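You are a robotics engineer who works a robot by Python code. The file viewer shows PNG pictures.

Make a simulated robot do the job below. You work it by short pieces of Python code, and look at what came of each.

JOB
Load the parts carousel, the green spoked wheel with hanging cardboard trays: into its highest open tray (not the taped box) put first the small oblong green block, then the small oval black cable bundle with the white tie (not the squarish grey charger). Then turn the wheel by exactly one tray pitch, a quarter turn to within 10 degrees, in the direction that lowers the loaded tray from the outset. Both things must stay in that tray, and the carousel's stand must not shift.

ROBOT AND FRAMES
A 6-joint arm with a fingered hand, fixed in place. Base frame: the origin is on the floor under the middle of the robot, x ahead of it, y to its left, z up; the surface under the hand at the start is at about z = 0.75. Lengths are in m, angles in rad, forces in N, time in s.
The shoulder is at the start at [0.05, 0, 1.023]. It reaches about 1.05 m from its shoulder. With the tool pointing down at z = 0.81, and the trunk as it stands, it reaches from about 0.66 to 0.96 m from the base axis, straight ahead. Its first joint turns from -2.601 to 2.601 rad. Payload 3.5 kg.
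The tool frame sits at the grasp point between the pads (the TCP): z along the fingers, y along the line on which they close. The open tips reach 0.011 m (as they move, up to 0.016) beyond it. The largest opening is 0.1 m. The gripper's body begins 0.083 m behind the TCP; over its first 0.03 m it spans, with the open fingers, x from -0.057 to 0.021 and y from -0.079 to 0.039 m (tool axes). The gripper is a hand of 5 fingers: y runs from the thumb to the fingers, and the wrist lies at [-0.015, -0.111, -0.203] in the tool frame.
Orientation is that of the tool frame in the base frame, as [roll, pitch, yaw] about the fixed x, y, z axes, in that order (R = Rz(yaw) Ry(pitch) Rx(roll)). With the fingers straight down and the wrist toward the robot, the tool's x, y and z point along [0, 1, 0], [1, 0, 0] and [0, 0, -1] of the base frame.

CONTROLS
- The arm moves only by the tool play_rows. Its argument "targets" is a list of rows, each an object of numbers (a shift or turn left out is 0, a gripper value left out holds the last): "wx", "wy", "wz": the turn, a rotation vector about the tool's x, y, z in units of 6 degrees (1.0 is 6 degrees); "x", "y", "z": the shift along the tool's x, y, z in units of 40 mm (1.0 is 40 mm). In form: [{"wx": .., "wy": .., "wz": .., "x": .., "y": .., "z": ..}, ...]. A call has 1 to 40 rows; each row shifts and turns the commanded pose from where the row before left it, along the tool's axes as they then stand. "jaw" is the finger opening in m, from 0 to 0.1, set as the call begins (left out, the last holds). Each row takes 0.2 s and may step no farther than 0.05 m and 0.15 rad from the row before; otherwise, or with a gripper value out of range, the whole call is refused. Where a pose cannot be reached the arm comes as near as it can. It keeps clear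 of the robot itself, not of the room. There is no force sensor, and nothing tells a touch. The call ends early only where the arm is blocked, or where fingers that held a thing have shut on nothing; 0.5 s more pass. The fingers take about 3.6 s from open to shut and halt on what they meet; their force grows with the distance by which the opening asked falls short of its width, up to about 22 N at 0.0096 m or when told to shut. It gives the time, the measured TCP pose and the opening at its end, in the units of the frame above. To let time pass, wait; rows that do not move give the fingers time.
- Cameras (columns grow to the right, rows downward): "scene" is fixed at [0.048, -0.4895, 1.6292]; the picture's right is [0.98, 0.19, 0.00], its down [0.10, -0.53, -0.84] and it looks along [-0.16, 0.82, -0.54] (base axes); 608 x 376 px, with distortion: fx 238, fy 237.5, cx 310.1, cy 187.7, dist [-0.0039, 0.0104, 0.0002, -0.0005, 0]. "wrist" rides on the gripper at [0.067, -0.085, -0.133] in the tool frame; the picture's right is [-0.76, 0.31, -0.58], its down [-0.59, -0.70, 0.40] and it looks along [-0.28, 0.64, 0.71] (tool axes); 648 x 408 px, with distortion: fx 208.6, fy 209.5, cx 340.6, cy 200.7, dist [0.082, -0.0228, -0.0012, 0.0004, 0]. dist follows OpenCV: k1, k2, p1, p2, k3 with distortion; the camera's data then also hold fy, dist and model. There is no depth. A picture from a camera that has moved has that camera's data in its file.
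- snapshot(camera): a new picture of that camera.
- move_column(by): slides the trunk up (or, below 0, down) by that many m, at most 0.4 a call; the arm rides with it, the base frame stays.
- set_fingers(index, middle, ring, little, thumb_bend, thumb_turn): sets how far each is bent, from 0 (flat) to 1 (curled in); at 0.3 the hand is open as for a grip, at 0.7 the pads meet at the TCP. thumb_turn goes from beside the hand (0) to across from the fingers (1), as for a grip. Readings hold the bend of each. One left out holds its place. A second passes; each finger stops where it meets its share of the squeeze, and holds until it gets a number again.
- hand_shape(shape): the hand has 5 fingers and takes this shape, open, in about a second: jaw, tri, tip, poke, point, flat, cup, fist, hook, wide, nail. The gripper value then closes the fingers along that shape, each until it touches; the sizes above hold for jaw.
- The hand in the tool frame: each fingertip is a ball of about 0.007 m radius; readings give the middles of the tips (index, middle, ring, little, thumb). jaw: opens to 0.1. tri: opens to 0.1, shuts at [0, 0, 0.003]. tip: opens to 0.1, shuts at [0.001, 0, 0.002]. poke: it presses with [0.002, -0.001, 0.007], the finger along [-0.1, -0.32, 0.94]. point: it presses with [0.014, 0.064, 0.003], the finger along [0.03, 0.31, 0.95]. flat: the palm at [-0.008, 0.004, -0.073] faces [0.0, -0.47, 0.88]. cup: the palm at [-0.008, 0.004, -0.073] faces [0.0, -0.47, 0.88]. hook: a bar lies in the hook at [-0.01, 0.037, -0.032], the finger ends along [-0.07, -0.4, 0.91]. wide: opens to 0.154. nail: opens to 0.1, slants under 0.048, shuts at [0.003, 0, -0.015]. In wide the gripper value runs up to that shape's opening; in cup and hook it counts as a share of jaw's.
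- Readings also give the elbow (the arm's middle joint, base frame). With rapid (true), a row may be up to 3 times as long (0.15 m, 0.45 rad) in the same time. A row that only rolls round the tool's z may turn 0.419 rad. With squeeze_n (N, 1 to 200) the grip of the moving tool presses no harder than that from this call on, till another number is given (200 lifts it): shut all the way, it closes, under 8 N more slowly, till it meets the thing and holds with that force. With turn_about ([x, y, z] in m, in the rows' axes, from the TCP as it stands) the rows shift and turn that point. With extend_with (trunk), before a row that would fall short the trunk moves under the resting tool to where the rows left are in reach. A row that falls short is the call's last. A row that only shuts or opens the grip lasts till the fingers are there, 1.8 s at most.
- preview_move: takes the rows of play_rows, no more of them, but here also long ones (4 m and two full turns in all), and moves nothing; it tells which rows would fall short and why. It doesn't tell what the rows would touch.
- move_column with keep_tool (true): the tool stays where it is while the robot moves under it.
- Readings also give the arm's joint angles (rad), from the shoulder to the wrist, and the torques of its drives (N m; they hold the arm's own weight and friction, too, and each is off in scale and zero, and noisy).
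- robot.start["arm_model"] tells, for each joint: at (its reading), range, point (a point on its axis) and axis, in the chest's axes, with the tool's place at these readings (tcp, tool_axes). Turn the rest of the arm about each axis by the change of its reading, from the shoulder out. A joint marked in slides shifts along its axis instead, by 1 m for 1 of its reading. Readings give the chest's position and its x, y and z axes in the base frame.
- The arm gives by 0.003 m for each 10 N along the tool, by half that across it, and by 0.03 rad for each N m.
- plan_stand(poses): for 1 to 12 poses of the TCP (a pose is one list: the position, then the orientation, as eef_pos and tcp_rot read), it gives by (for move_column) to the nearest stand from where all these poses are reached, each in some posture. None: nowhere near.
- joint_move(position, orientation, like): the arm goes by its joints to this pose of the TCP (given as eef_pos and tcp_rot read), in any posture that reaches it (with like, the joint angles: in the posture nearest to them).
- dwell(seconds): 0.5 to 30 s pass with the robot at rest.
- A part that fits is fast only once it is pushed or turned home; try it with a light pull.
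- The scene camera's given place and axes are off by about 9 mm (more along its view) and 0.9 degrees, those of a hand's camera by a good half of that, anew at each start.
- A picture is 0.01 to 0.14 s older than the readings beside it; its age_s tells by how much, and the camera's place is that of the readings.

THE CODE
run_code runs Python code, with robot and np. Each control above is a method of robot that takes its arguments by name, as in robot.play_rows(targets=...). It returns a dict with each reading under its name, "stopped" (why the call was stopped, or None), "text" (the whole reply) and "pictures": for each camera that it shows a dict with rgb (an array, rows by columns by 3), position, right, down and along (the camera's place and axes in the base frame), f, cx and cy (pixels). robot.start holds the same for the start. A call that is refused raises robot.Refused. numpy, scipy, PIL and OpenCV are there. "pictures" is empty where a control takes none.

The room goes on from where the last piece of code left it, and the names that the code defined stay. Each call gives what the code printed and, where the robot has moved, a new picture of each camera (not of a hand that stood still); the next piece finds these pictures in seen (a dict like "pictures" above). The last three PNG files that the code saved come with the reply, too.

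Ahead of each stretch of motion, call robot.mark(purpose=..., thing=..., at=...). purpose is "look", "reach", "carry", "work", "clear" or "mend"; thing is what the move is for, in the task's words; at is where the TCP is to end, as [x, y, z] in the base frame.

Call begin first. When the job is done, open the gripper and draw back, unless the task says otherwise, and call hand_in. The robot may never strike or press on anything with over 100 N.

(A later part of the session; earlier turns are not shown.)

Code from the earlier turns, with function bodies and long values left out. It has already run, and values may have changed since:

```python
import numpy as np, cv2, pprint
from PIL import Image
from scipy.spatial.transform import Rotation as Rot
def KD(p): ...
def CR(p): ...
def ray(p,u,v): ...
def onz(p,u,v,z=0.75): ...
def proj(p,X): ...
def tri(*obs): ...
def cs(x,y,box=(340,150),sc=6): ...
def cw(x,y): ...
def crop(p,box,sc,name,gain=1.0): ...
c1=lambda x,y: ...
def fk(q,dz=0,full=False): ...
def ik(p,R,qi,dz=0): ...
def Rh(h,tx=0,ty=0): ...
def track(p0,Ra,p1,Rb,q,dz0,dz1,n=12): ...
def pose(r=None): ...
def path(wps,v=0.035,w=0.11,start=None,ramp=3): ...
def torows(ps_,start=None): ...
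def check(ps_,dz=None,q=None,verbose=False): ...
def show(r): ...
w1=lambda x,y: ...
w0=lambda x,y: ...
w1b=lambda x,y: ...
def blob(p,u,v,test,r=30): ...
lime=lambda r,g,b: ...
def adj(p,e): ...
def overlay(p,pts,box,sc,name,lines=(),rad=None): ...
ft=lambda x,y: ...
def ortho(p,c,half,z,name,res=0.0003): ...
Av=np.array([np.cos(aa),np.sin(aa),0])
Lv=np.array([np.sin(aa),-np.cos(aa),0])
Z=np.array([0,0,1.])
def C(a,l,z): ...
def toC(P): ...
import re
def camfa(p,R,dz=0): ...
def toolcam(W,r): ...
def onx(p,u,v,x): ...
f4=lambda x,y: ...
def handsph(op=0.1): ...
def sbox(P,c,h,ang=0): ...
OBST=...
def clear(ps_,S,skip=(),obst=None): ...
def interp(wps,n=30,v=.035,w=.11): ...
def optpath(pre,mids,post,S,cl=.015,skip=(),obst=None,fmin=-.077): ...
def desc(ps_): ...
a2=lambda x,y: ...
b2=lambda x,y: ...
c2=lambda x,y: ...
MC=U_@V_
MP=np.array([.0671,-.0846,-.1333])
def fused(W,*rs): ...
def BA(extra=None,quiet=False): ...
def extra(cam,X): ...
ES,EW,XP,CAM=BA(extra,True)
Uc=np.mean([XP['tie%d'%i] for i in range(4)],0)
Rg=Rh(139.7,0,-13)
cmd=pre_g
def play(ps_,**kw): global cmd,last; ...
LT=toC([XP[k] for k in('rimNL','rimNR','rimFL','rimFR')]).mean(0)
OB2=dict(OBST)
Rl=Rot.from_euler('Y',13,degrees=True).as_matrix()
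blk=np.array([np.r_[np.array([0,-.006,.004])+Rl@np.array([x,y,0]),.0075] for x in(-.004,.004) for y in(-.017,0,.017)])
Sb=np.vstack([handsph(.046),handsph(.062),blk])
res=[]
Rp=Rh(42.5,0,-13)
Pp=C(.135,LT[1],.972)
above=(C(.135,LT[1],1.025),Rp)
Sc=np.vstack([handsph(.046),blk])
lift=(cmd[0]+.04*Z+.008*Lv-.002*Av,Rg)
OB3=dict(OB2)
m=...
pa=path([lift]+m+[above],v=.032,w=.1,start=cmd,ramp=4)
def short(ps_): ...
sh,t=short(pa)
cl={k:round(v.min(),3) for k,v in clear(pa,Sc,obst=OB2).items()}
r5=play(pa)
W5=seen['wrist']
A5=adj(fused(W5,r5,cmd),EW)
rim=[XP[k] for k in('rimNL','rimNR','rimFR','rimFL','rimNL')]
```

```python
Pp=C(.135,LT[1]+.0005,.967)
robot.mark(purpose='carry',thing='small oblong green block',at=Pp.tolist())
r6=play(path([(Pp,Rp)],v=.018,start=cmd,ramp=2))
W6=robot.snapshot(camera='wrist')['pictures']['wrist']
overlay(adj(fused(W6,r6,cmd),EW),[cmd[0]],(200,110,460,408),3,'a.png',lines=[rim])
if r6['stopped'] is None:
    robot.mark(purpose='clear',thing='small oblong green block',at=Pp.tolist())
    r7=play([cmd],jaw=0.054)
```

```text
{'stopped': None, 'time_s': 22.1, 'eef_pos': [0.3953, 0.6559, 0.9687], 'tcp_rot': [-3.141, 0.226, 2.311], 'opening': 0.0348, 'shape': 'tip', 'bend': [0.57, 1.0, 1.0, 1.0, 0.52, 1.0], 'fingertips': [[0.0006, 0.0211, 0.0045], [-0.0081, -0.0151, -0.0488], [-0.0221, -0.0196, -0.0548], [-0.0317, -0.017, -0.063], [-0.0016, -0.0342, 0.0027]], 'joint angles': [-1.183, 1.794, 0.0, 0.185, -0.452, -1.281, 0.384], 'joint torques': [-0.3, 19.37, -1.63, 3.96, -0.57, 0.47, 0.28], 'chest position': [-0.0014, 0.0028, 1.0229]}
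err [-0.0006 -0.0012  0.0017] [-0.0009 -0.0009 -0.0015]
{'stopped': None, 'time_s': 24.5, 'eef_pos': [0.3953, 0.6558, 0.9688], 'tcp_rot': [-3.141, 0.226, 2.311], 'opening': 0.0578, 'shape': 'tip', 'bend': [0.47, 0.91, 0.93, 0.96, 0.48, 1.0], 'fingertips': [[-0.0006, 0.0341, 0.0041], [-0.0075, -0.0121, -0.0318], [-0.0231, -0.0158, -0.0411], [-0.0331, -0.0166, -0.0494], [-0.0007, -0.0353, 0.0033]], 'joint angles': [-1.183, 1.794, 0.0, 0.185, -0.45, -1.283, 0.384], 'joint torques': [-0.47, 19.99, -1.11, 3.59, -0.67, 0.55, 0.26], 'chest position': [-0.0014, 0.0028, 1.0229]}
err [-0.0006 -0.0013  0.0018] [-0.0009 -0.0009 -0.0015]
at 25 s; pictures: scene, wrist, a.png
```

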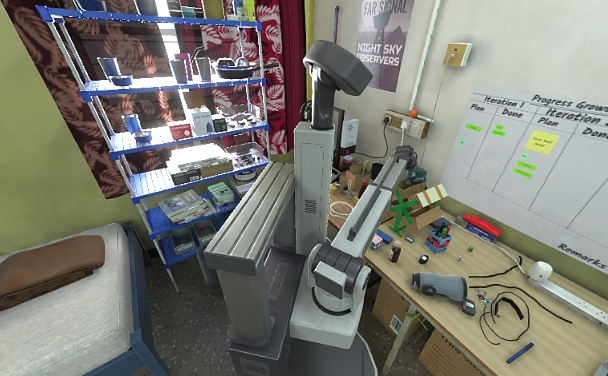

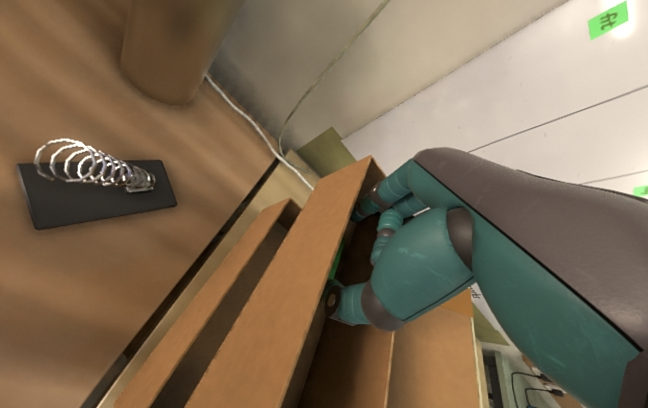

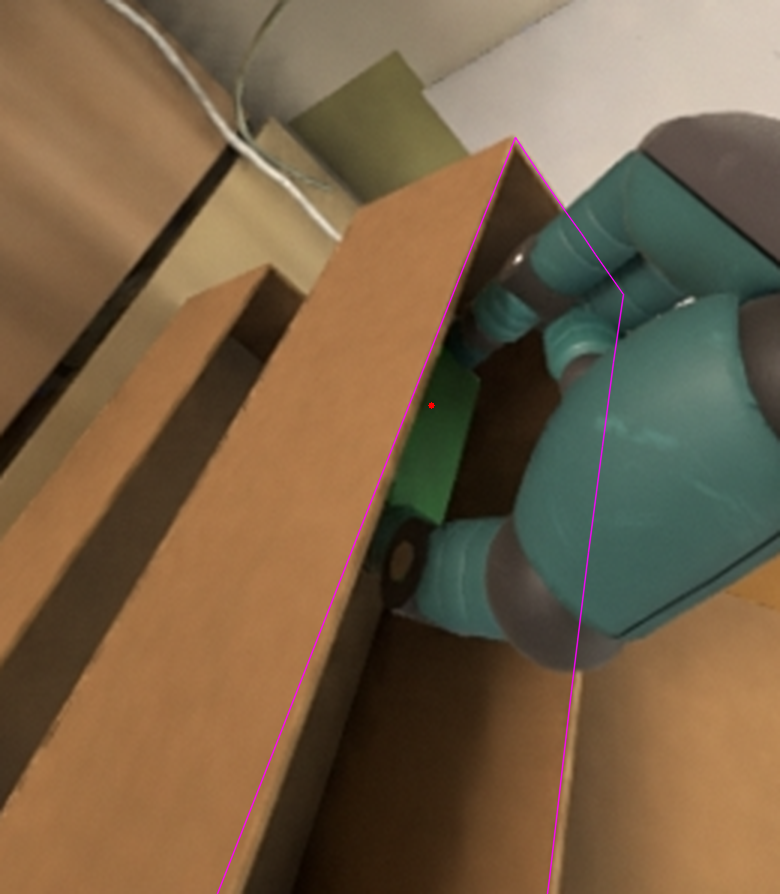

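```python
ortho(CAM['W2'],Uc,.045,.7728,'a.png',.0001)
pts=np.array([onz(CAM['W2'],*b2(*a),.7728) for a in[(255,470),(265,570),(310,690),(400,810),(480,878),(790,880),(880,815),(945,700),(962,580),(925,440),(850,320),(740,228),(600,175),(480,165),(370,215),(285,330)]])
el=cv2.fitEllipse(((pts[:,:2]-Uc[:2])*1e4).astype(np.float32));print(el)
def bunsph(lean,zc=0.0,yc=-.004):
    Rl=Rot.from_euler('Y',-lean,degrees=True).as_matrix();t=np.linspace(0,2*np.pi,16,endpoint=False)
    return np.array([np.r_[np.array([0,yc,zc])+Rl@np.array([.0245*np.cos(a),.015*np.sin(a),z]),.002] for a in t for z in(-.009,0,.009)])
for lean in(0,-13):
  Sb=np.vstack([handsph(.033),handsph(.044),bunsph(lean,.005)])
  res=[]
  for h in(10,20,30,42.5,55,65,75,85):
   for tx in(-10,0,10):
    for ty in(0,-13,-24):
        best=(9,)
        for dl in np.arange(-.006,.007,.002):
            zs=np.arange(1.03,.95,-.003);R=Rh(h,tx,ty)
            c=np.min(list(clear([(C(.07,LT[1]+dl,z),R) for z in zs],Sb,obst={k:OB2[k] for k in('wl','wr','wn','box')}).values()),0)
            i=np.argmax(c<.004) if (c<.004).any() else len(zs)
            best=min(best,(float(round(zs[i-1],3)),-float(round(c[zs>.985].min(),4)),float(round(dl,3))))
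        res.append((best,h,tx,ty))
  print(lean)
  for x in sorted(res)[:14]:print(x)
```

```text
((-11.522628784179688, -7.9016218185424805), (288.8280944824219, 542.7875366210938), 132.3056640625)
0
((0.979, -0.004, 0.002), 20, -10, 0)
((0.982, -0.0049, 0.002), 20, 0, 0)
((0.985, -0.004, -0.002), 65, -10, 0)
((0.988, -0.002, -0.002), 65, -10, -13)
((0.988, -0.0018, 0.002), 20, 10, 0)
((0.994, -0.0015, -0.002), 65, 0, 0)
((0.994, -0.0006, 0.002), 10, 0, 0)
((0.994, 0.0017, 0.0), 10, 10, -24)
((0.997, 0.0001, 0.002), 10, 0, -13)
((0.997, 0.0015, -0.002), 75, -10, -13)
((0.997, 0.0024, 0.0), 75, 0, 0)
((0.997, 0.0041, -0.004), 75, -10, -24)
((1.0, -0.0035, 0.0), 20, 10, -13)
((1.0, -0.0022, 0.002), 10, 10, -13)
-13
((0.976, -0.0043, 0.0), 30, 0, -13)
((0.976, -0.004, -0.002), 55, -10, -13)
((0.982, -0.0045, -0.002), 55, 0, -13)
((0.982, -0.0042, 0.0), 30, 10, -13)
((0.982, -0.004, 0.0), 20, 10, -13)
((0.988, -0.002, -0.002), 65, -10, -13)
((0.991, -0.0028, 0.0), 20, 10, -24)
((0.991, -0.0012, -0.002), 55, 10, -13)
((0.994, -0.0032, 0.0), 20, 0, -13)
((0.994, -0.0006, 0.002), 10, 0, 0)
((0.994, -0.0001, 0.002), 10, 10, -24)
((0.994, 0.0035, -0.002), 75, -10, -24)
((0.997, 0.0001, 0.002), 10, 0, -13)
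((0.997, 0.0014, -0.002), 65, 0, -13)
at 25 s; pictures: a.png
```

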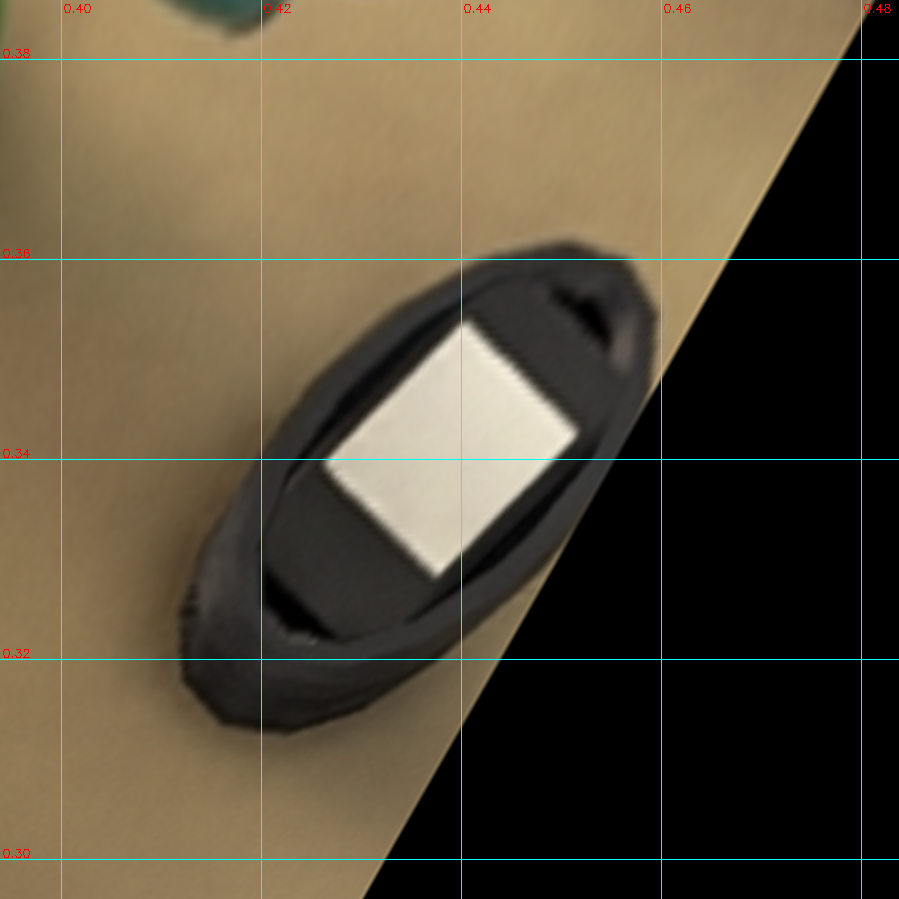

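```python
Ru=Rh(135,0,-13)
Pu=np.array([Uc[0],Uc[1],.769])-.001*Av+.0045*Ru[:,1]
out=(cmd[0]+.05*Z-.002*Lv,Rp)
pre_u=(Pu+.045*Z,Rh(133,0,-13))
Sh=handsph(.058)
m=optpath([cmd,out],[(C(.07,.04,1.055),Rh(65,0,-12)),(C(-.01,.17,.96),Rh(104,-2,-11))],[pre_u,(Pu,Ru)],Sh,cl=.024,obst=OB2,skip=('wl','wf'))
pa=path([out]+m+[pre_u,(Pu,Ru)],v=.032,w=.1,start=cmd,ramp=4);desc(pa);check(pa)
sh,t=short(pa);print(t)
cl=clear(pa,Sh,obst=OB2);print({k:v.round(3)[:8] if k[0]=='w' else round(v.min(),3) for k,v in cl.items()})
```

```text
L 25.26378974016547 {'box': np.float64(0.024), 'btray': np.float64(0.058), 'sp1': np.float64(0.043), 'sp2': np.float64(0.078), 'post': np.float64(0.107), 'pens': np.float64(0.041), 'bottle': np.float64(0.056), 'drill': np.float64(-0.001), 'wr': np.float64(0.002), 'wn': np.float64(0.074)} cam -0.07712598347228507 rad 0.4967783417224455
[ 0.135  -0.0574  0.9739] 42.5 [  0. -13.   0.]
[ 0.135  -0.0583  0.9878] 42.5 [  0. -13.   0.]
[ 0.135  -0.0588  1.0087] 42.5 [  0. -13.   0.]
[ 0.1297 -0.0496  1.0326] 43.4 [ -0. -13.   0.]
[ 0.1159 -0.0258  1.0472] 45.7 [ -0.1 -13.    0. ]
[ 0.1008 -0.0002  1.0571] 48.4 [ -0.3 -13.    0. ]
[0.0851 0.0262 1.0631] 51.7 [ -0.4 -13.    0. ]
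[0.0688 0.0523 1.062 ] 56.8 [ -0.6 -13.1  -0. ]
[0.0556 0.0735 1.0568] 62.4 [ -0.9 -13.3   0. ]
[0.0446 0.091  1.0496] 68.0 [ -1.1 -13.4   0. ]
[0.0351 0.1063 1.0412] 73.6 [ -1.3 -13.6   0. ]
[0.0265 0.12   1.0317] 79.2 [ -1.4 -13.8   0. ]
[0.0185 0.1326 1.0213] 84.8 [ -1.6 -14.   -0. ]
[0.011  0.1442 1.0099] 90.4 [ -1.6 -14.1  -0. ]
[0.0038 0.1552 0.9974] 96.0 [ -1.6 -14.3   0. ]
[-0.0032  0.1655  0.9835] 101.6 [ -1.6 -14.5   0. ]
[-0.01    0.1752  0.968 ] 107.2 [ -1.4 -14.6  -0. ]
[-0.0169  0.1844  0.9501] 112.8 [ -1.2 -14.7   0. ]
[-0.0241  0.1928  0.9284] 118.4 [ -0.8 -14.7  -0. ]
[-0.0327  0.1978  0.8994] 123.6 [ -0.4 -14.3   0. ]
[-0.0406  0.1998  0.8692] 127.7 [ -0.2 -13.7   0. ]
[-0.0463  0.2006  0.8385] 131.1 [ -0.1 -13.2   0. ]
[-0.0481  0.2007  0.8107] 133.2 [  0. -13.  -0.]
[-0.0481  0.2007  0.7899] 134.3 [  0. -13.  -0.]
[-0.0481  0.2007  0.776 ] 134.8 [  0. -13.  -0.]
[-0.0481  0.2007  0.769 ] 135.0 [ -0. -13.  -0.]
rows 26 min margin 0.017 q end [-0.5031  1.4659  0.      0.0275  0.6822 -1.4841 -1.9968]
every row is in reach
fingertips at the last pose, as now bent (base frame): [[0.411, 0.367, 0.766], [0.443, 0.334, 0.803], [0.456, 0.341, 0.815], [0.461, 0.346, 0.825], [0.46, 0.318, 0.767]]
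{'box': np.float64(0.024), 'btray': np.float64(0.058), 'sp1': np.float64(0.043), 'sp2': np.float64(0.078), 'post': np.float64(0.109), 'pens': np.float64(0.041), 'bottle': np.float64(0.056), 'drill': np.float64(-0.001), 'wl': array([0.007, 0.015, 0.023, 0.043, 0.07 , 0.095, 0.119, 0.137]), 'wr': array([0.007, 0.02 , 0.024, 0.03 , 0.038, 0.055, 0.072, 0.086]), 'wn': array([0.075, 0.075, 0.078, 0.082, 0.077, 0.077, 0.086, 0.101]), 'wf': array([0.003, 0.004, 0.016, 0.035, 0.056, 0.076, 0.099, 0.119])}
at 25 s; pictures: scene, wrist
```

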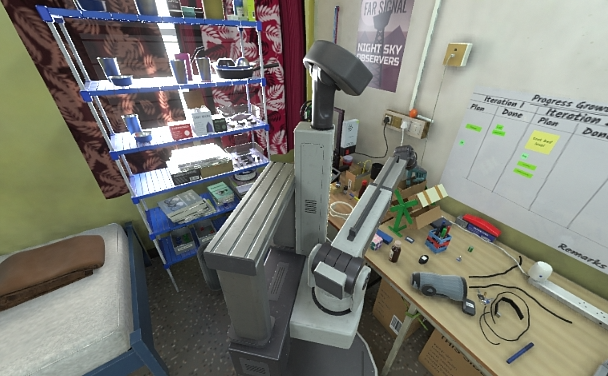

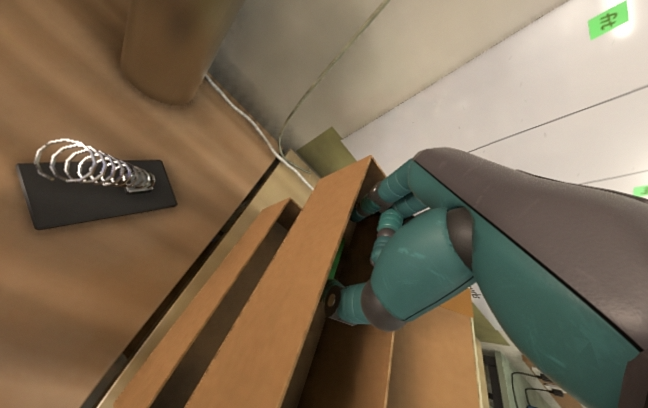

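```python
AS=CAM['S0']
for a in[(435,738),(480,735),(600,748),(735,757),(765,830),(430,810),(530,875),(450,778),(740,830)]:
    print(a,toC([onz(AS,*cs(*a),z) for z in(.775,.8,.82)]).round(3).tolist())
print(toC(tri((AS,*cs(437,780)),(CAM['W0'],*cw(822,925)))[0]))
print(toC(Pu+Sh[21:,:3]@Ru.T))
```

```text
(435, 738) [[-0.167, 0.235, 0.775], [-0.188, 0.244, 0.8], [-0.205, 0.252, 0.82]]
(480, 735) [[-0.137, 0.25, 0.775], [-0.159, 0.259, 0.8], [-0.177, 0.266, 0.82]]
(600, 748) [[-0.072, 0.301, 0.775], [-0.096, 0.309, 0.8], [-0.115, 0.315, 0.82]]
(735, 757) [[0.005, 0.356, 0.775], [-0.021, 0.362, 0.8], [-0.042, 0.366, 0.82]]
(765, 830) [[-0.035, 0.399, 0.775], [-0.06, 0.404, 0.8], [-0.08, 0.408, 0.82]]
(430, 810) [[-0.219, 0.272, 0.775], [-0.239, 0.28, 0.8], [-0.255, 0.287, 0.82]]
(530, 875) [[-0.202, 0.338, 0.775], [-0.223, 0.345, 0.8], [-0.239, 0.35, 0.82]]
(450, 778) [[-0.186, 0.262, 0.775], [-0.207, 0.271, 0.8], [-0.223, 0.278, 0.82]]
(740, 830) [[-0.049, 0.391, 0.775], [-0.074, 0.396, 0.8], [-0.094, 0.4, 0.82]]
[[-0.1909  0.2599  0.7731]]
[[-0.0458  0.2377  0.7661]
 [-0.049   0.242   0.7807]
 [-0.0569  0.2414  0.8148]
 [-0.0664  0.2265  0.8528]
 [-0.0643  0.2735  0.9195]
 [-0.0743  0.313   0.9702]
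 [-0.1395  0.2898  0.8835]]
at 25 s; pictures: none, as the robot has not moved
```

```python
OB2['drill']=((-.13,.35,.78),(.1,.07,.035),0)
out=(cmd[0]+.052*Z-.002*Lv-.008*Av,Rp)
pa=path([out]+m+[pre_u,(Pu,Ru)],v=.032,w=.1,start=cmd,ramp=4);check(pa)
sh,t=short(pa);assert not sh
print({k:round(v.min(),3) for k,v in clear(pa,Sh,obst=OB2).items()})
robot.mark(purpose='reach',thing='small oval black cable bundle with the white tie',at=Pu.tolist())
r8=play(pa)
W8=robot.snapshot(camera='wrist')['pictures']['wrist']
overlay(adj(fused(W8,r8,cmd),EW),[cmd[0]+Ru@np.array([0,y,.004]) for y in(-.035,-.024,.016,.034)],(280,185,400,345),7,'a.png',lines=[[XP['tie%d'%(i%4)] for i in range(5)]])
```

```text
rows 26 min margin 0.017 q end [-0.5031  1.4659  0.      0.0275  0.6822 -1.4841 -1.9968]
{'box': np.float64(0.024), 'btray': np.float64(0.058), 'sp1': np.float64(0.043), 'sp2': np.float64(0.077), 'post': np.float64(0.109), 'pens': np.float64(0.041), 'bottle': np.float64(0.056), 'drill': np.float64(0.025), 'wl': np.float64(0.007), 'wr': np.float64(0.007), 'wn': np.float64(0.071), 'wf': np.float64(0.005)}
{'stopped': None, 'time_s': 30.2, 'eef_pos': [0.4355, 0.3418, 0.7706], 'tcp_rot': [-3.141, 0.227, -2.358], 'opening': 0.0573, 'shape': 'tip', 'bend': [0.47, 0.91, 0.93, 0.96, 0.48, 1.0], 'fingertips': [[-0.0006, 0.0341, 0.0041], [-0.0075, -0.0121, -0.0318], [-0.0231, -0.0158, -0.0411], [-0.0331, -0.0166, -0.0494], [-0.0007, -0.0353, 0.0033]], 'joint angles': [-0.497, 1.468, 0.0, 0.026, 0.681, -1.489, -1.997], 'joint torques': [0.4, 14.43, -1.06, -3.72, 0.67, -0.09, 0.22], 'chest position': [-0.0011, 0.002, 1.0229]}
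err [ 0.0006 -0.0017  0.0016] [-0.001   0.0001 -0.0018]
at 30 s; pictures: scene, wrist, a.png
```

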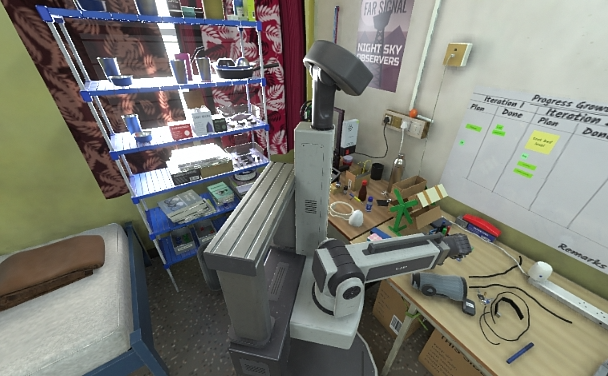

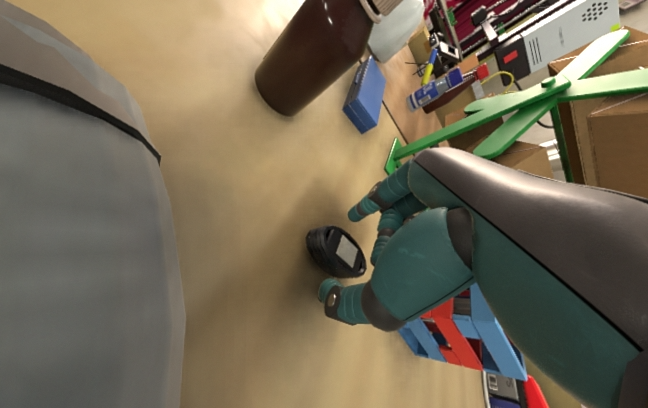

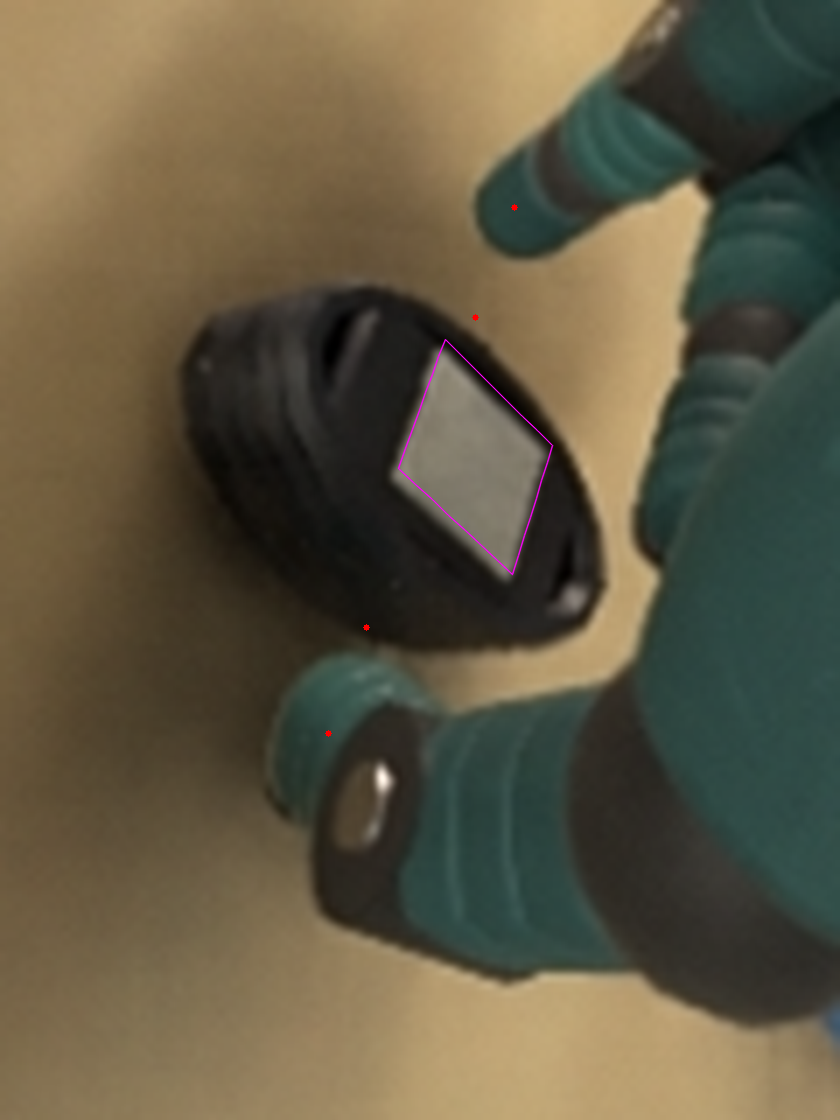

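```python
r9=play([cmd],jaw=0.0,squeeze_n=10)
W9=robot.snapshot(camera='wrist')['pictures']['wrist']
crop(W9,(280,185,400,345),7,'a.png',1.6)
crop(W9,(380,0,648,210),5,'b.png',1.3)
```

```text
{'stopped': None, 'time_s': 32.5, 'eef_pos': [0.4356, 0.3418, 0.7707], 'tcp_rot': [-3.141, 0.227, -2.359], 'opening': 0.027, 'shape': 'tip', 'bend': [0.61, 0.95, 0.97, 1.0, 0.58, 1.0], 'fingertips': [[0.0, 0.0176, 0.0042], [-0.008, -0.0152, -0.0392], [-0.0232, -0.0176, -0.0453], [-0.0322, -0.0177, -0.0556], [0.0004, -0.0228, 0.0019]], 'joint angles': [-0.497, 1.47, 0.0, 0.026, 0.681, -1.489, -1.997], 'joint torques': [-0.96, 14.7, -0.86, -4.49, 0.73, -0.26, 0.22], 'chest position': [-0.001, 0.002, 1.0229]}
err [ 0.0007 -0.0017  0.0017] [-0.0012  0.0001 -0.0027]
at 32 s; pictures: scene, wrist, a.png, b.png
```

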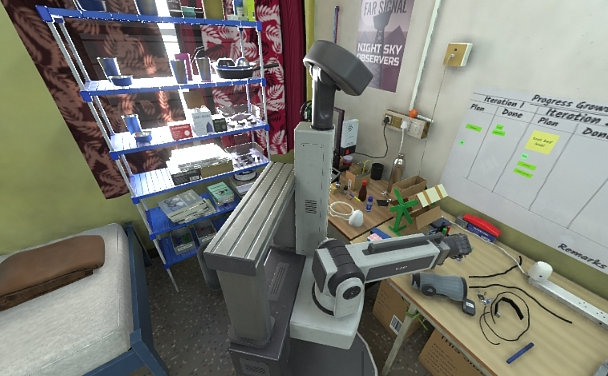

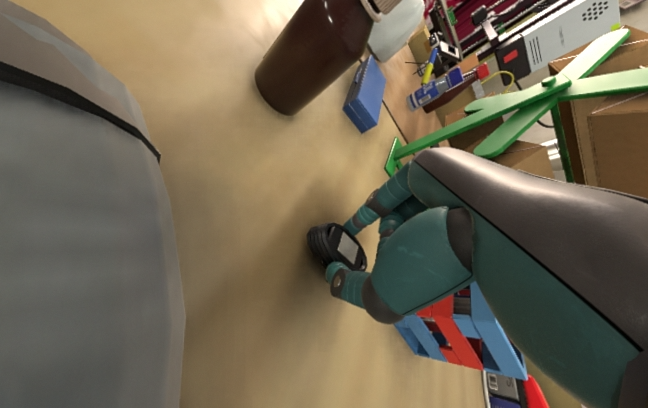

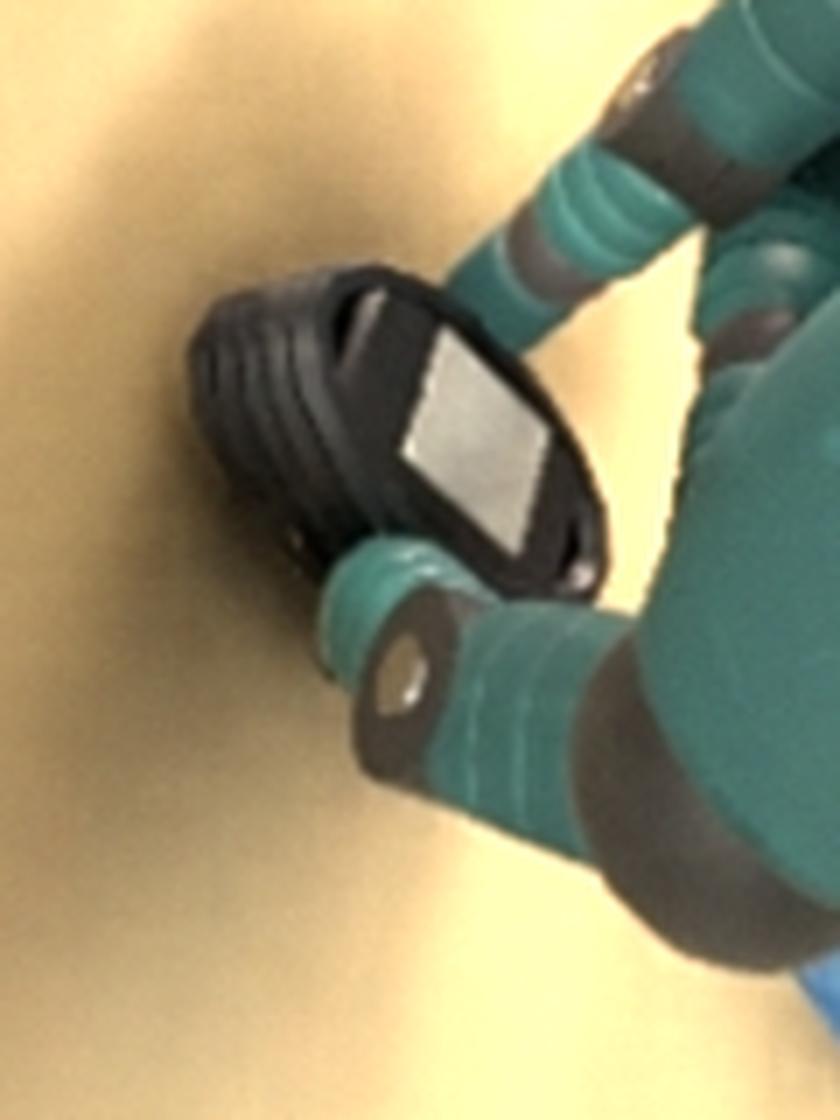

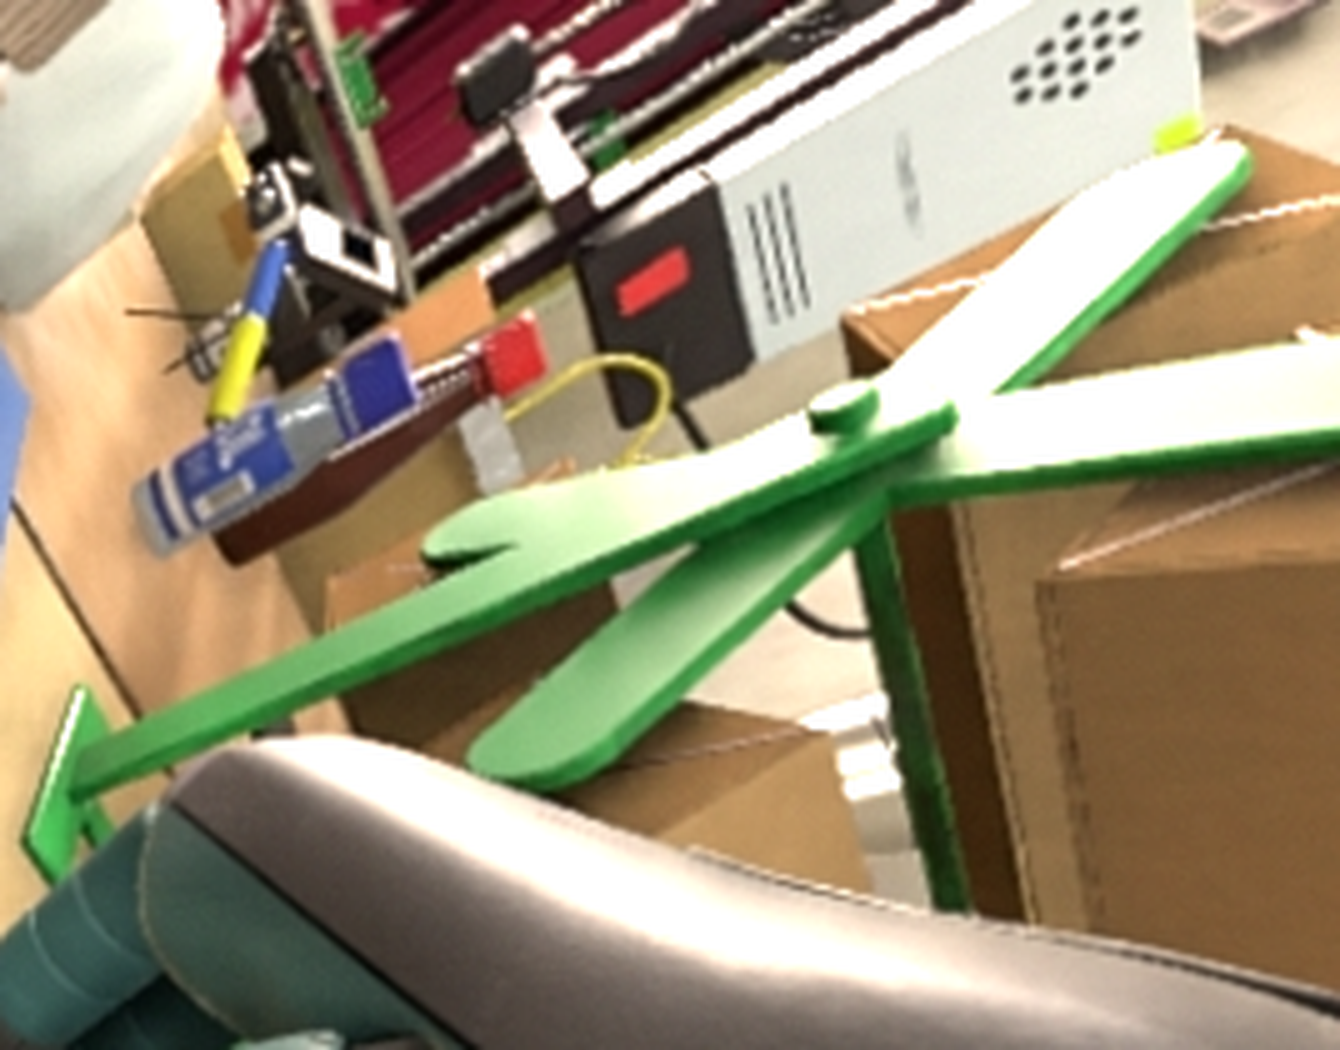

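```python
Pp2=C(.075,LT[1]+.0005,.973)
above=(C(.075,LT[1]+.0005,1.026),Rp)
Sc=np.vstack([handsph(.033),bunsph(-13,.008,-.003)])
lift=(cmd[0]+.04*Z,Ru)
m=optpath([cmd,lift],[(C(-.01,.17,.96),Rh(104,-2,-13)),(C(.05,.04,1.065),Rh(62,0,-13))],[above],Sc,cl=.024,obst=OB2,skip=('wl','wr'))
pa=path([lift]+m+[above],v=.032,w=.1,start=cmd,ramp=4);desc(pa);check(pa)
sh,t=short(pa);print(t)
cl={k:round(v.min(),3) for k,v in clear(pa,Sc,obst=OB2).items()};print(cl)
assert not sh and min(cl.values())>.007
robot.mark(purpose='carry',thing='small oval black cable bundle with the white tie',at=Pp2.tolist())
r10=play(pa)
W10=robot.snapshot(camera='wrist')['pictures']['wrist'];A10=adj(fused(W10,r10,r10,cmd),EW)
overlay(A10,[C(.075,LT[1],.998),cmd[0]],(200,120,420,408),4,'a.png',lines=[rim])
crop(W10,(280,185,400,345),7,'b.png',1.6)
```

```text
L 21.527144628796684 {'box': np.float64(0.024), 'btray': np.float64(0.058), 'sp1': np.float64(0.037), 'sp2': np.float64(0.048), 'post': np.float64(0.103), 'pens': np.float64(0.04), 'bottle': np.float64(0.056), 'drill': np.float64(0.029), 'wn': np.float64(0.041), 'wf': np.float64(0.08)} cam -0.07692809679481741 rad 0.4940326457035348
[-0.0481  0.2007  0.776 ] 135.0 [  0. -13.   0.]
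[-0.0481  0.2007  0.79  ] 135.0 [ -0. -13.  -0.]
[-0.0481  0.2007  0.811 ] 135.0 [ -0. -13.   0.]
[-0.0462  0.1994  0.8388] 133.2 [ -0. -13.   0.]
[-0.0409  0.1957  0.8692] 128.2 [ -0.1 -12.9  -0. ]
[-0.0347  0.1912  0.8937] 122.6 [ -0.3 -12.8  -0. ]
[-0.0283  0.1861  0.9148] 116.9 [ -0.3 -12.7   0. ]
[-0.0215  0.1804  0.9345] 111.3 [ -0.4 -12.6   0. ]
[-0.0143  0.1737  0.954 ] 105.7 [ -0.5 -12.6  -0. ]
[-0.0063  0.1644  0.9753] 100.0 [ -0.5 -12.5  -0. ]
[0.0016 0.1504 0.998 ] 94.4 [ -0.4 -12.5  -0. ]
[0.0095 0.1324 1.0201] 88.8 [ -0.4 -12.5   0. ]
[0.0172 0.1118 1.04  ] 83.1 [ -0.3 -12.5  -0. ]
[0.0251 0.0896 1.0559] 77.5 [ -0.2 -12.6  -0. ]
[0.0331 0.0669 1.0656] 71.9 [ -0.1 -12.6  -0. ]
[0.0414 0.0446 1.0673] 66.2 [ -0.1 -12.6  -0. ]
[0.0496 0.0217 1.0643] 60.6 [ -0.  -12.7  -0. ]
[ 0.0576 -0.0021  1.0573] 54.9 [ -0.  -12.8  -0. ]
[ 0.0646 -0.0237  1.0475] 49.9 [ -0.  -12.9  -0. ]
[ 0.0699 -0.0403  1.0378] 46.2 [  0.  -12.9   0. ]
[ 0.0733 -0.0514  1.0301] 43.7 [  0. -13.  -0.]
[ 0.075  -0.0568  1.026 ] 42.5 [ -0. -13.  -0.]
rows 22 min margin 0.0143 q end [-1.2313  1.8988  0.      0.1529 -0.4649 -1.3979  0.3757]
every row is in reach
fingertips at the last pose, as now bent (base frame): [[0.365, 0.626, 1.024], [0.34, 0.606, 1.067], [0.347, 0.594, 1.077], [0.351, 0.589, 1.089], [0.336, 0.6, 1.025]]
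{'box': np.float64(0.023), 'btray': np.float64(0.058), 'sp1': np.float64(0.038), 'sp2': np.float64(0.048), 'post': np.float64(0.103), 'pens': np.float64(0.041), 'bottle': np.float64(0.056), 'drill': np.float64(0.03), 'wl': np.float64(0.012), 'wr': np.float64(0.01), 'wn': np.float64(0.041), 'wf': np.float64(0.08)}
{'stopped': None, 'time_s': 37.4, 'eef_pos': [0.3509, 0.6153, 1.0268], 'tcp_rot': [-3.138, 0.227, 2.317], 'opening': 0.0266, 'shape': 'tip', 'bend': [0.61, 1.0, 1.0, 1.0, 0.58, 1.0], 'fingertips': [[-0.0001, 0.0171, 0.002], [-0.0083, -0.0152, -0.0491], [-0.0223, -0.0187, -0.0546], [-0.0327, -0.0175, -0.0635], [-0.0001, -0.0231, 0.003]], 'joint angles': [-1.229, 1.904, 0.0, 0.15, -0.457, -1.401, 0.368], 'joint torques': [-0.7, 17.94, -0.87, 7.38, -0.65, 0.68, 0.31], 'chest position': [-0.0015, 0.0027, 1.0229]}
err [-0.0008 -0.0012  0.0008] [-0.0026  0.0001  0.0043]
at 37 s; pictures: scene, wrist, a.png, b.png
```

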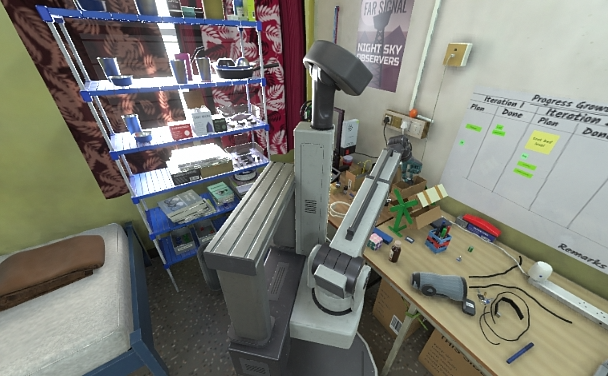

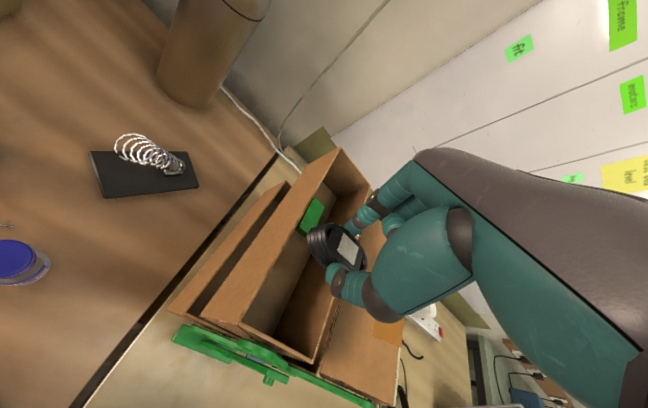

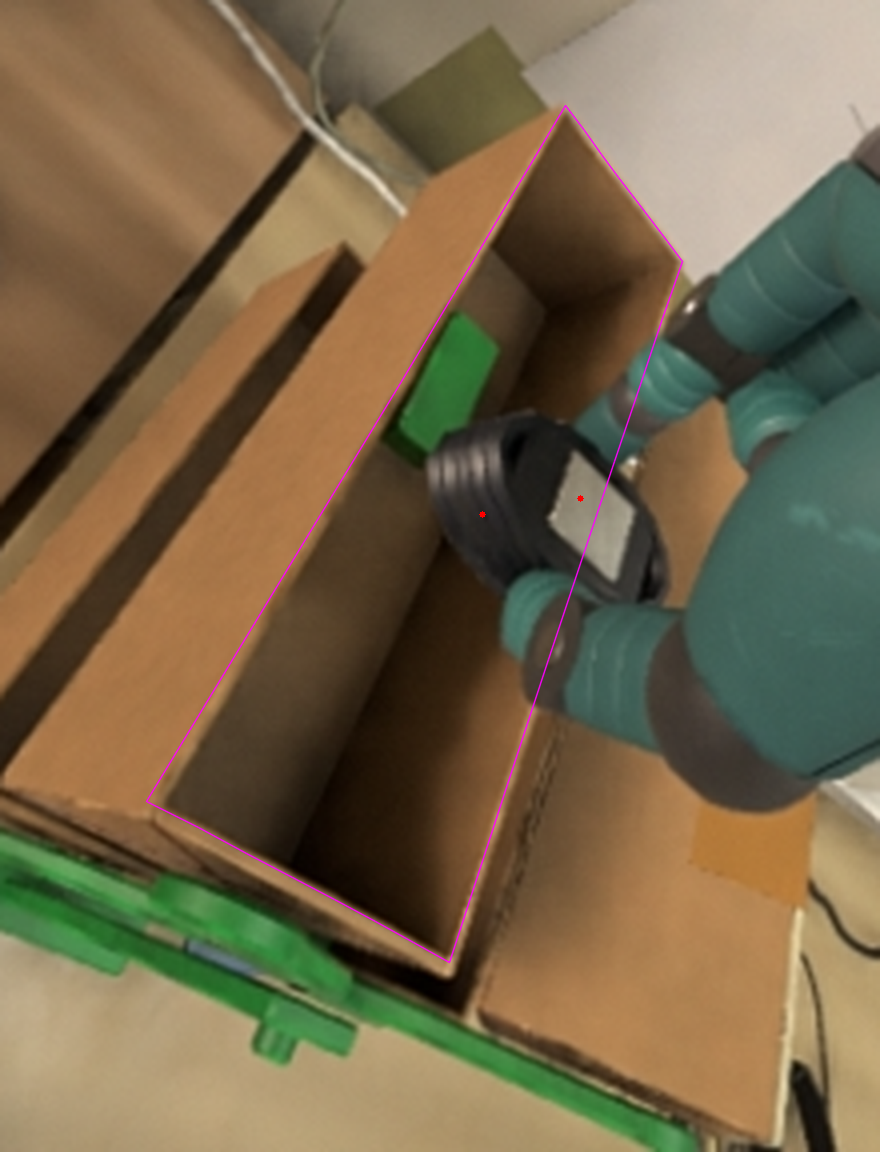

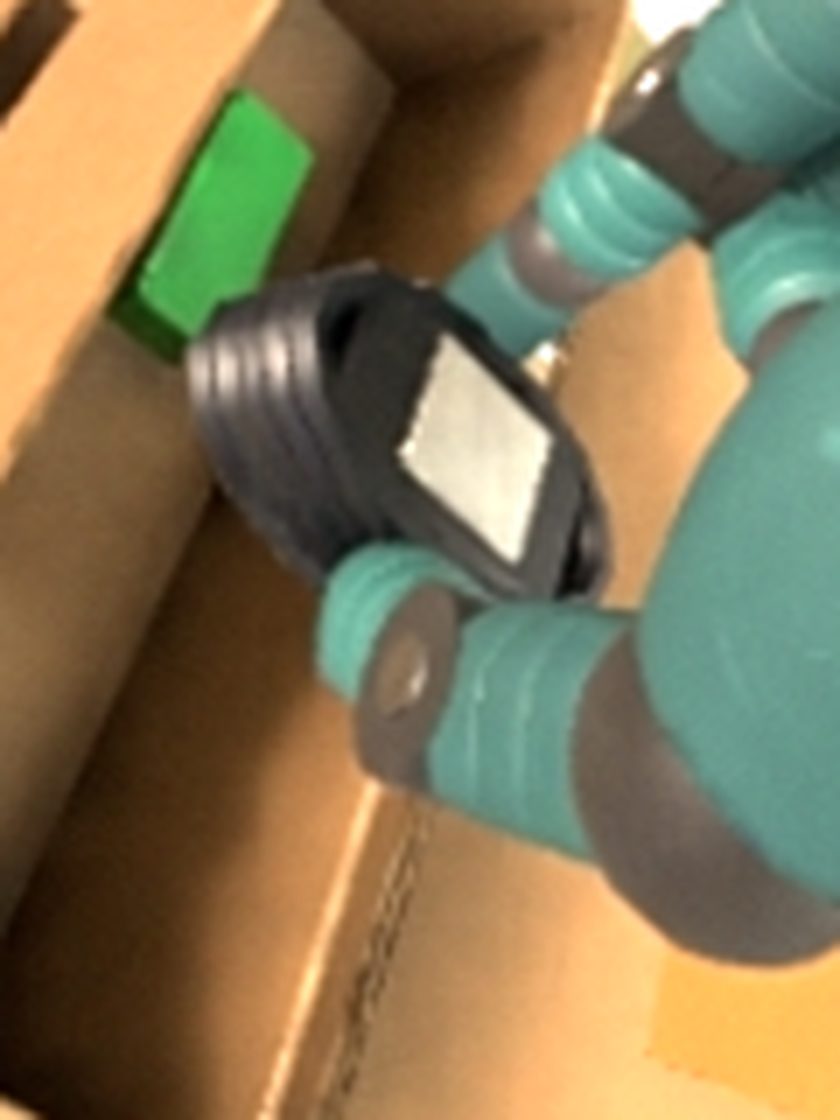

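```python
g7=lambda x,y: cs(x,y,(280,185),7); g4=lambda x,y: cs(x,y,(200,120),4)
ztcp=(A10['position']-Rp@(MP+MC.T@EW[:3]));print('tcp',toC(ztcp))
for dz in(.002,.004):
    T=toC([onz(A10,*g7(*a),ztcp[2]+dz) for a in[(446,332),(555,437),(516,565),(398,455)]]);print(T,T.mean(0))
for z in(.997,.999):
    Rm=toC([onz(A10,*g4(*a),z) for a in[(152,810),(452,978),(683,260),(565,100)]]);print(Rm,Rm.mean(0))
```

```text
tcp [[ 0.0742 -0.0564  1.0266]]
[[ 0.0806 -0.0646  1.0286]
 [ 0.0812 -0.0436  1.0286]
 [ 0.0646 -0.0438  1.0286]
 [ 0.0645 -0.0649  1.0286]] [ 0.0727 -0.0543  1.0286]
[[ 0.079  -0.0663  1.0306]
 [ 0.0795 -0.0457  1.0306]
 [ 0.0632 -0.0459  1.0306]
 [ 0.0632 -0.0666  1.0306]] [ 0.0712 -0.0561  1.0306]
[[ 0.0053 -0.0886  0.997 ]
 [ 0.004  -0.0231  0.997 ]
 [ 0.1956 -0.0238  0.997 ]
 [ 0.1976 -0.0888  0.997 ]] [ 0.1006 -0.0561  0.997 ]
[[ 0.0051 -0.0895  0.999 ]
 [ 0.0039 -0.0249  0.999 ]
 [ 0.1926 -0.0256  0.999 ]
 [ 0.1946 -0.0897  0.999 ]] [ 0.0991 -0.0574  0.999 ]
at 37 s; pictures: none, as the robot has not moved
```

```python
Pp2=C(.075,LT[1]-.0005,.969)
robot.mark(purpose='carry',thing='small oval black cable bundle with the white tie',at=Pp2.tolist())
r11=play(path([(C(.075,LT[1]-.0005,1.016),Rp),(Pp2,Rp)],v=.013,start=cmd,ramp=2))
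W11=robot.snapshot(camera='wrist')['pictures']['wrist']
overlay(adj(fused(W11,r11,r11,cmd),EW),[cmd[0]],(200,90,460,408),3,'a.png',lines=[rim])
```

```text
{'stopped': None, 'time_s': 39.0, 'eef_pos': [0.3504, 0.6145, 0.9691], 'tcp_rot': [-3.138, 0.227, 2.317], 'opening': 0.0266, 'shape': 'tip', 'bend': [0.61, 1.0, 1.0, 1.0, 0.58, 1.0], 'fingertips': [[-0.0001, 0.0171, 0.002], [-0.0083, -0.0152, -0.0491], [-0.0223, -0.0187, -0.0546], [-0.0327, -0.0175, -0.0635], [-0.0001, -0.0231, 0.003]], 'joint angles': [-1.229, 1.817, 0.0, 0.134, -0.466, -1.323, 0.408], 'joint torques': [0.12, 18.93, -0.86, 4.91, -0.66, 0.47, 0.25], 'chest position': [-0.0015, 0.0027, 1.0229]}
err [-0.0006 -0.0028  0.0001] [-0.0026  0.0001  0.0043]
at 39 s; pictures: scene, wrist, a.png
```

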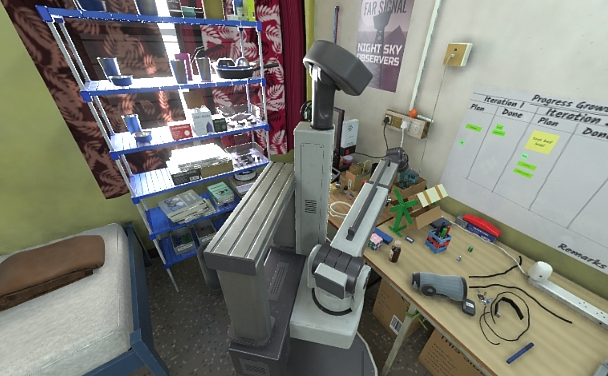

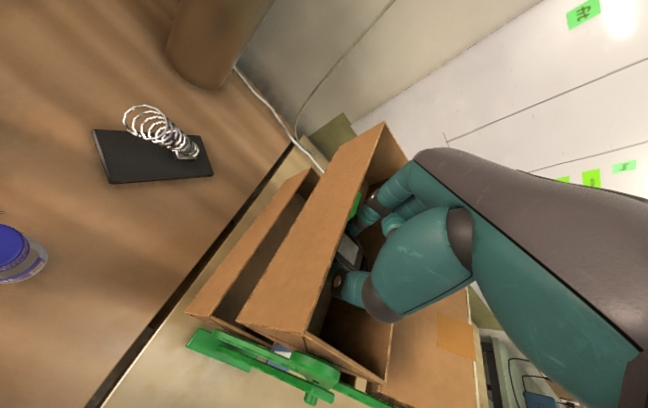

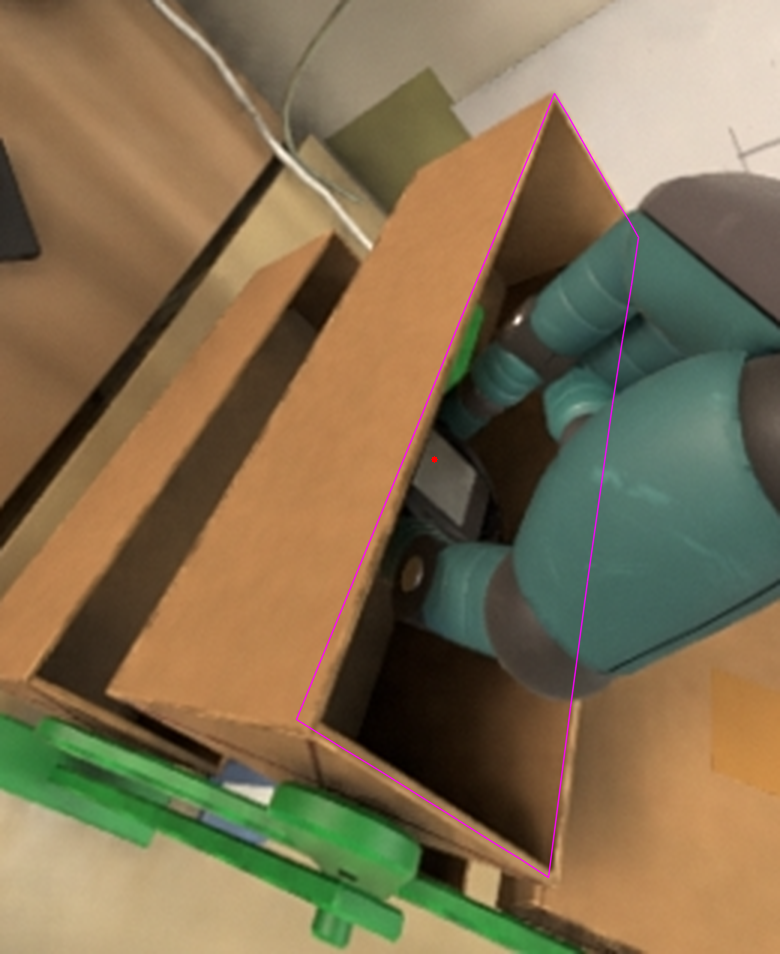

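```python
robot.mark(purpose='clear',thing='small oval black cable bundle with the white tie',at=Pp2.tolist())
r12=play([cmd],jaw=0.044)
W12=robot.snapshot(camera='wrist')['pictures']['wrist']
overlay(adj(fused(W12,r12,r12,cmd),EW),[cmd[0]],(200,90,460,408),3,'a.png',lines=[rim])
def orthoA(p,a,name,half=.14,res=.0003,gain=1.2):
    n=int(2*half/res);g=(np.arange(n)-n/2)*res
    Lg,Zg=np.meshgrid(g,.92-g);P=C(a,0,0)+Lg.reshape(-1,1)*Lv+Zg.reshape(-1,1)*Z
    K,D=KD(p);Xc=(P-p['position'])@CR(p).T;x=Xc[:,0]/Xc[:,2];y=Xc[:,1]/Xc[:,2];r2=x*x+y*y;k=1+D[0]*r2+D[1]*r2*r2
    u=K[0,0]*(x*k+2*D[2]*x*y+D[3]*(r2+2*x*x))+K[0,2];v=K[1,1]*(y*k+D[2]*(r2+2*y*y)+2*D[3]*x*y)+K[1,2]
    u[(r2>4)|(Xc[:,2]<0)]=-99
    im=cv2.remap(np.clip(p['rgb']*gain,0,255).astype(np.uint8),u.reshape(n,n).astype(np.float32),v.reshape(n,n).astype(np.float32),cv2.INTER_CUBIC)
    for x in np.arange(-.12,.121,.04):
        i=int(x/res+n/2);cv2.line(im,(i,0),(i,n),(0,255,255),1);cv2.line(im,(0,i),(n,i),(0,255,255),1);cv2.putText(im,'%.2f'%x,(i+2,12),0,.4,(255,0,0));cv2.putText(im,'%.2f'%(.92-x),(2,i-2),0,.4,(255,0,0))
    Image.fromarray(im).save(name);return im
orthoA(CAM['W1'],-.003,'b.png');orthoA(CAM['W1'],.005,'c.png')
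```

```text
{'stopped': None, 'time_s': 40.7, 'eef_pos': [0.3512, 0.6173, 0.97], 'tcp_rot': [-3.138, 0.227, 2.317], 'opening': 0.0441, 'shape': 'tip', 'bend': [0.52, 0.92, 0.95, 0.98, 0.53, 1.0], 'fingertips': [[0.0007, 0.0281, 0.0045], [-0.0091, -0.0139, -0.0327], [-0.0236, -0.0172, -0.0431], [-0.0328, -0.0164, -0.0527], [-0.0007, -0.03, 0.0032]], 'joint angles': [-1.229, 1.817, 0.0, 0.134, -0.466, -1.323, 0.408], 'joint torques': [-0.27, 17.69, -1.13, 4.5, -0.65, 0.51, 0.23], 'chest position': [-0.0015, 0.0027, 1.0229]}
err [0.0002 0.     0.001 ] [-0.0026  0.0001  0.0043]
at 41 s; pictures: scene, wrist, a.png, b.png, c.png
```

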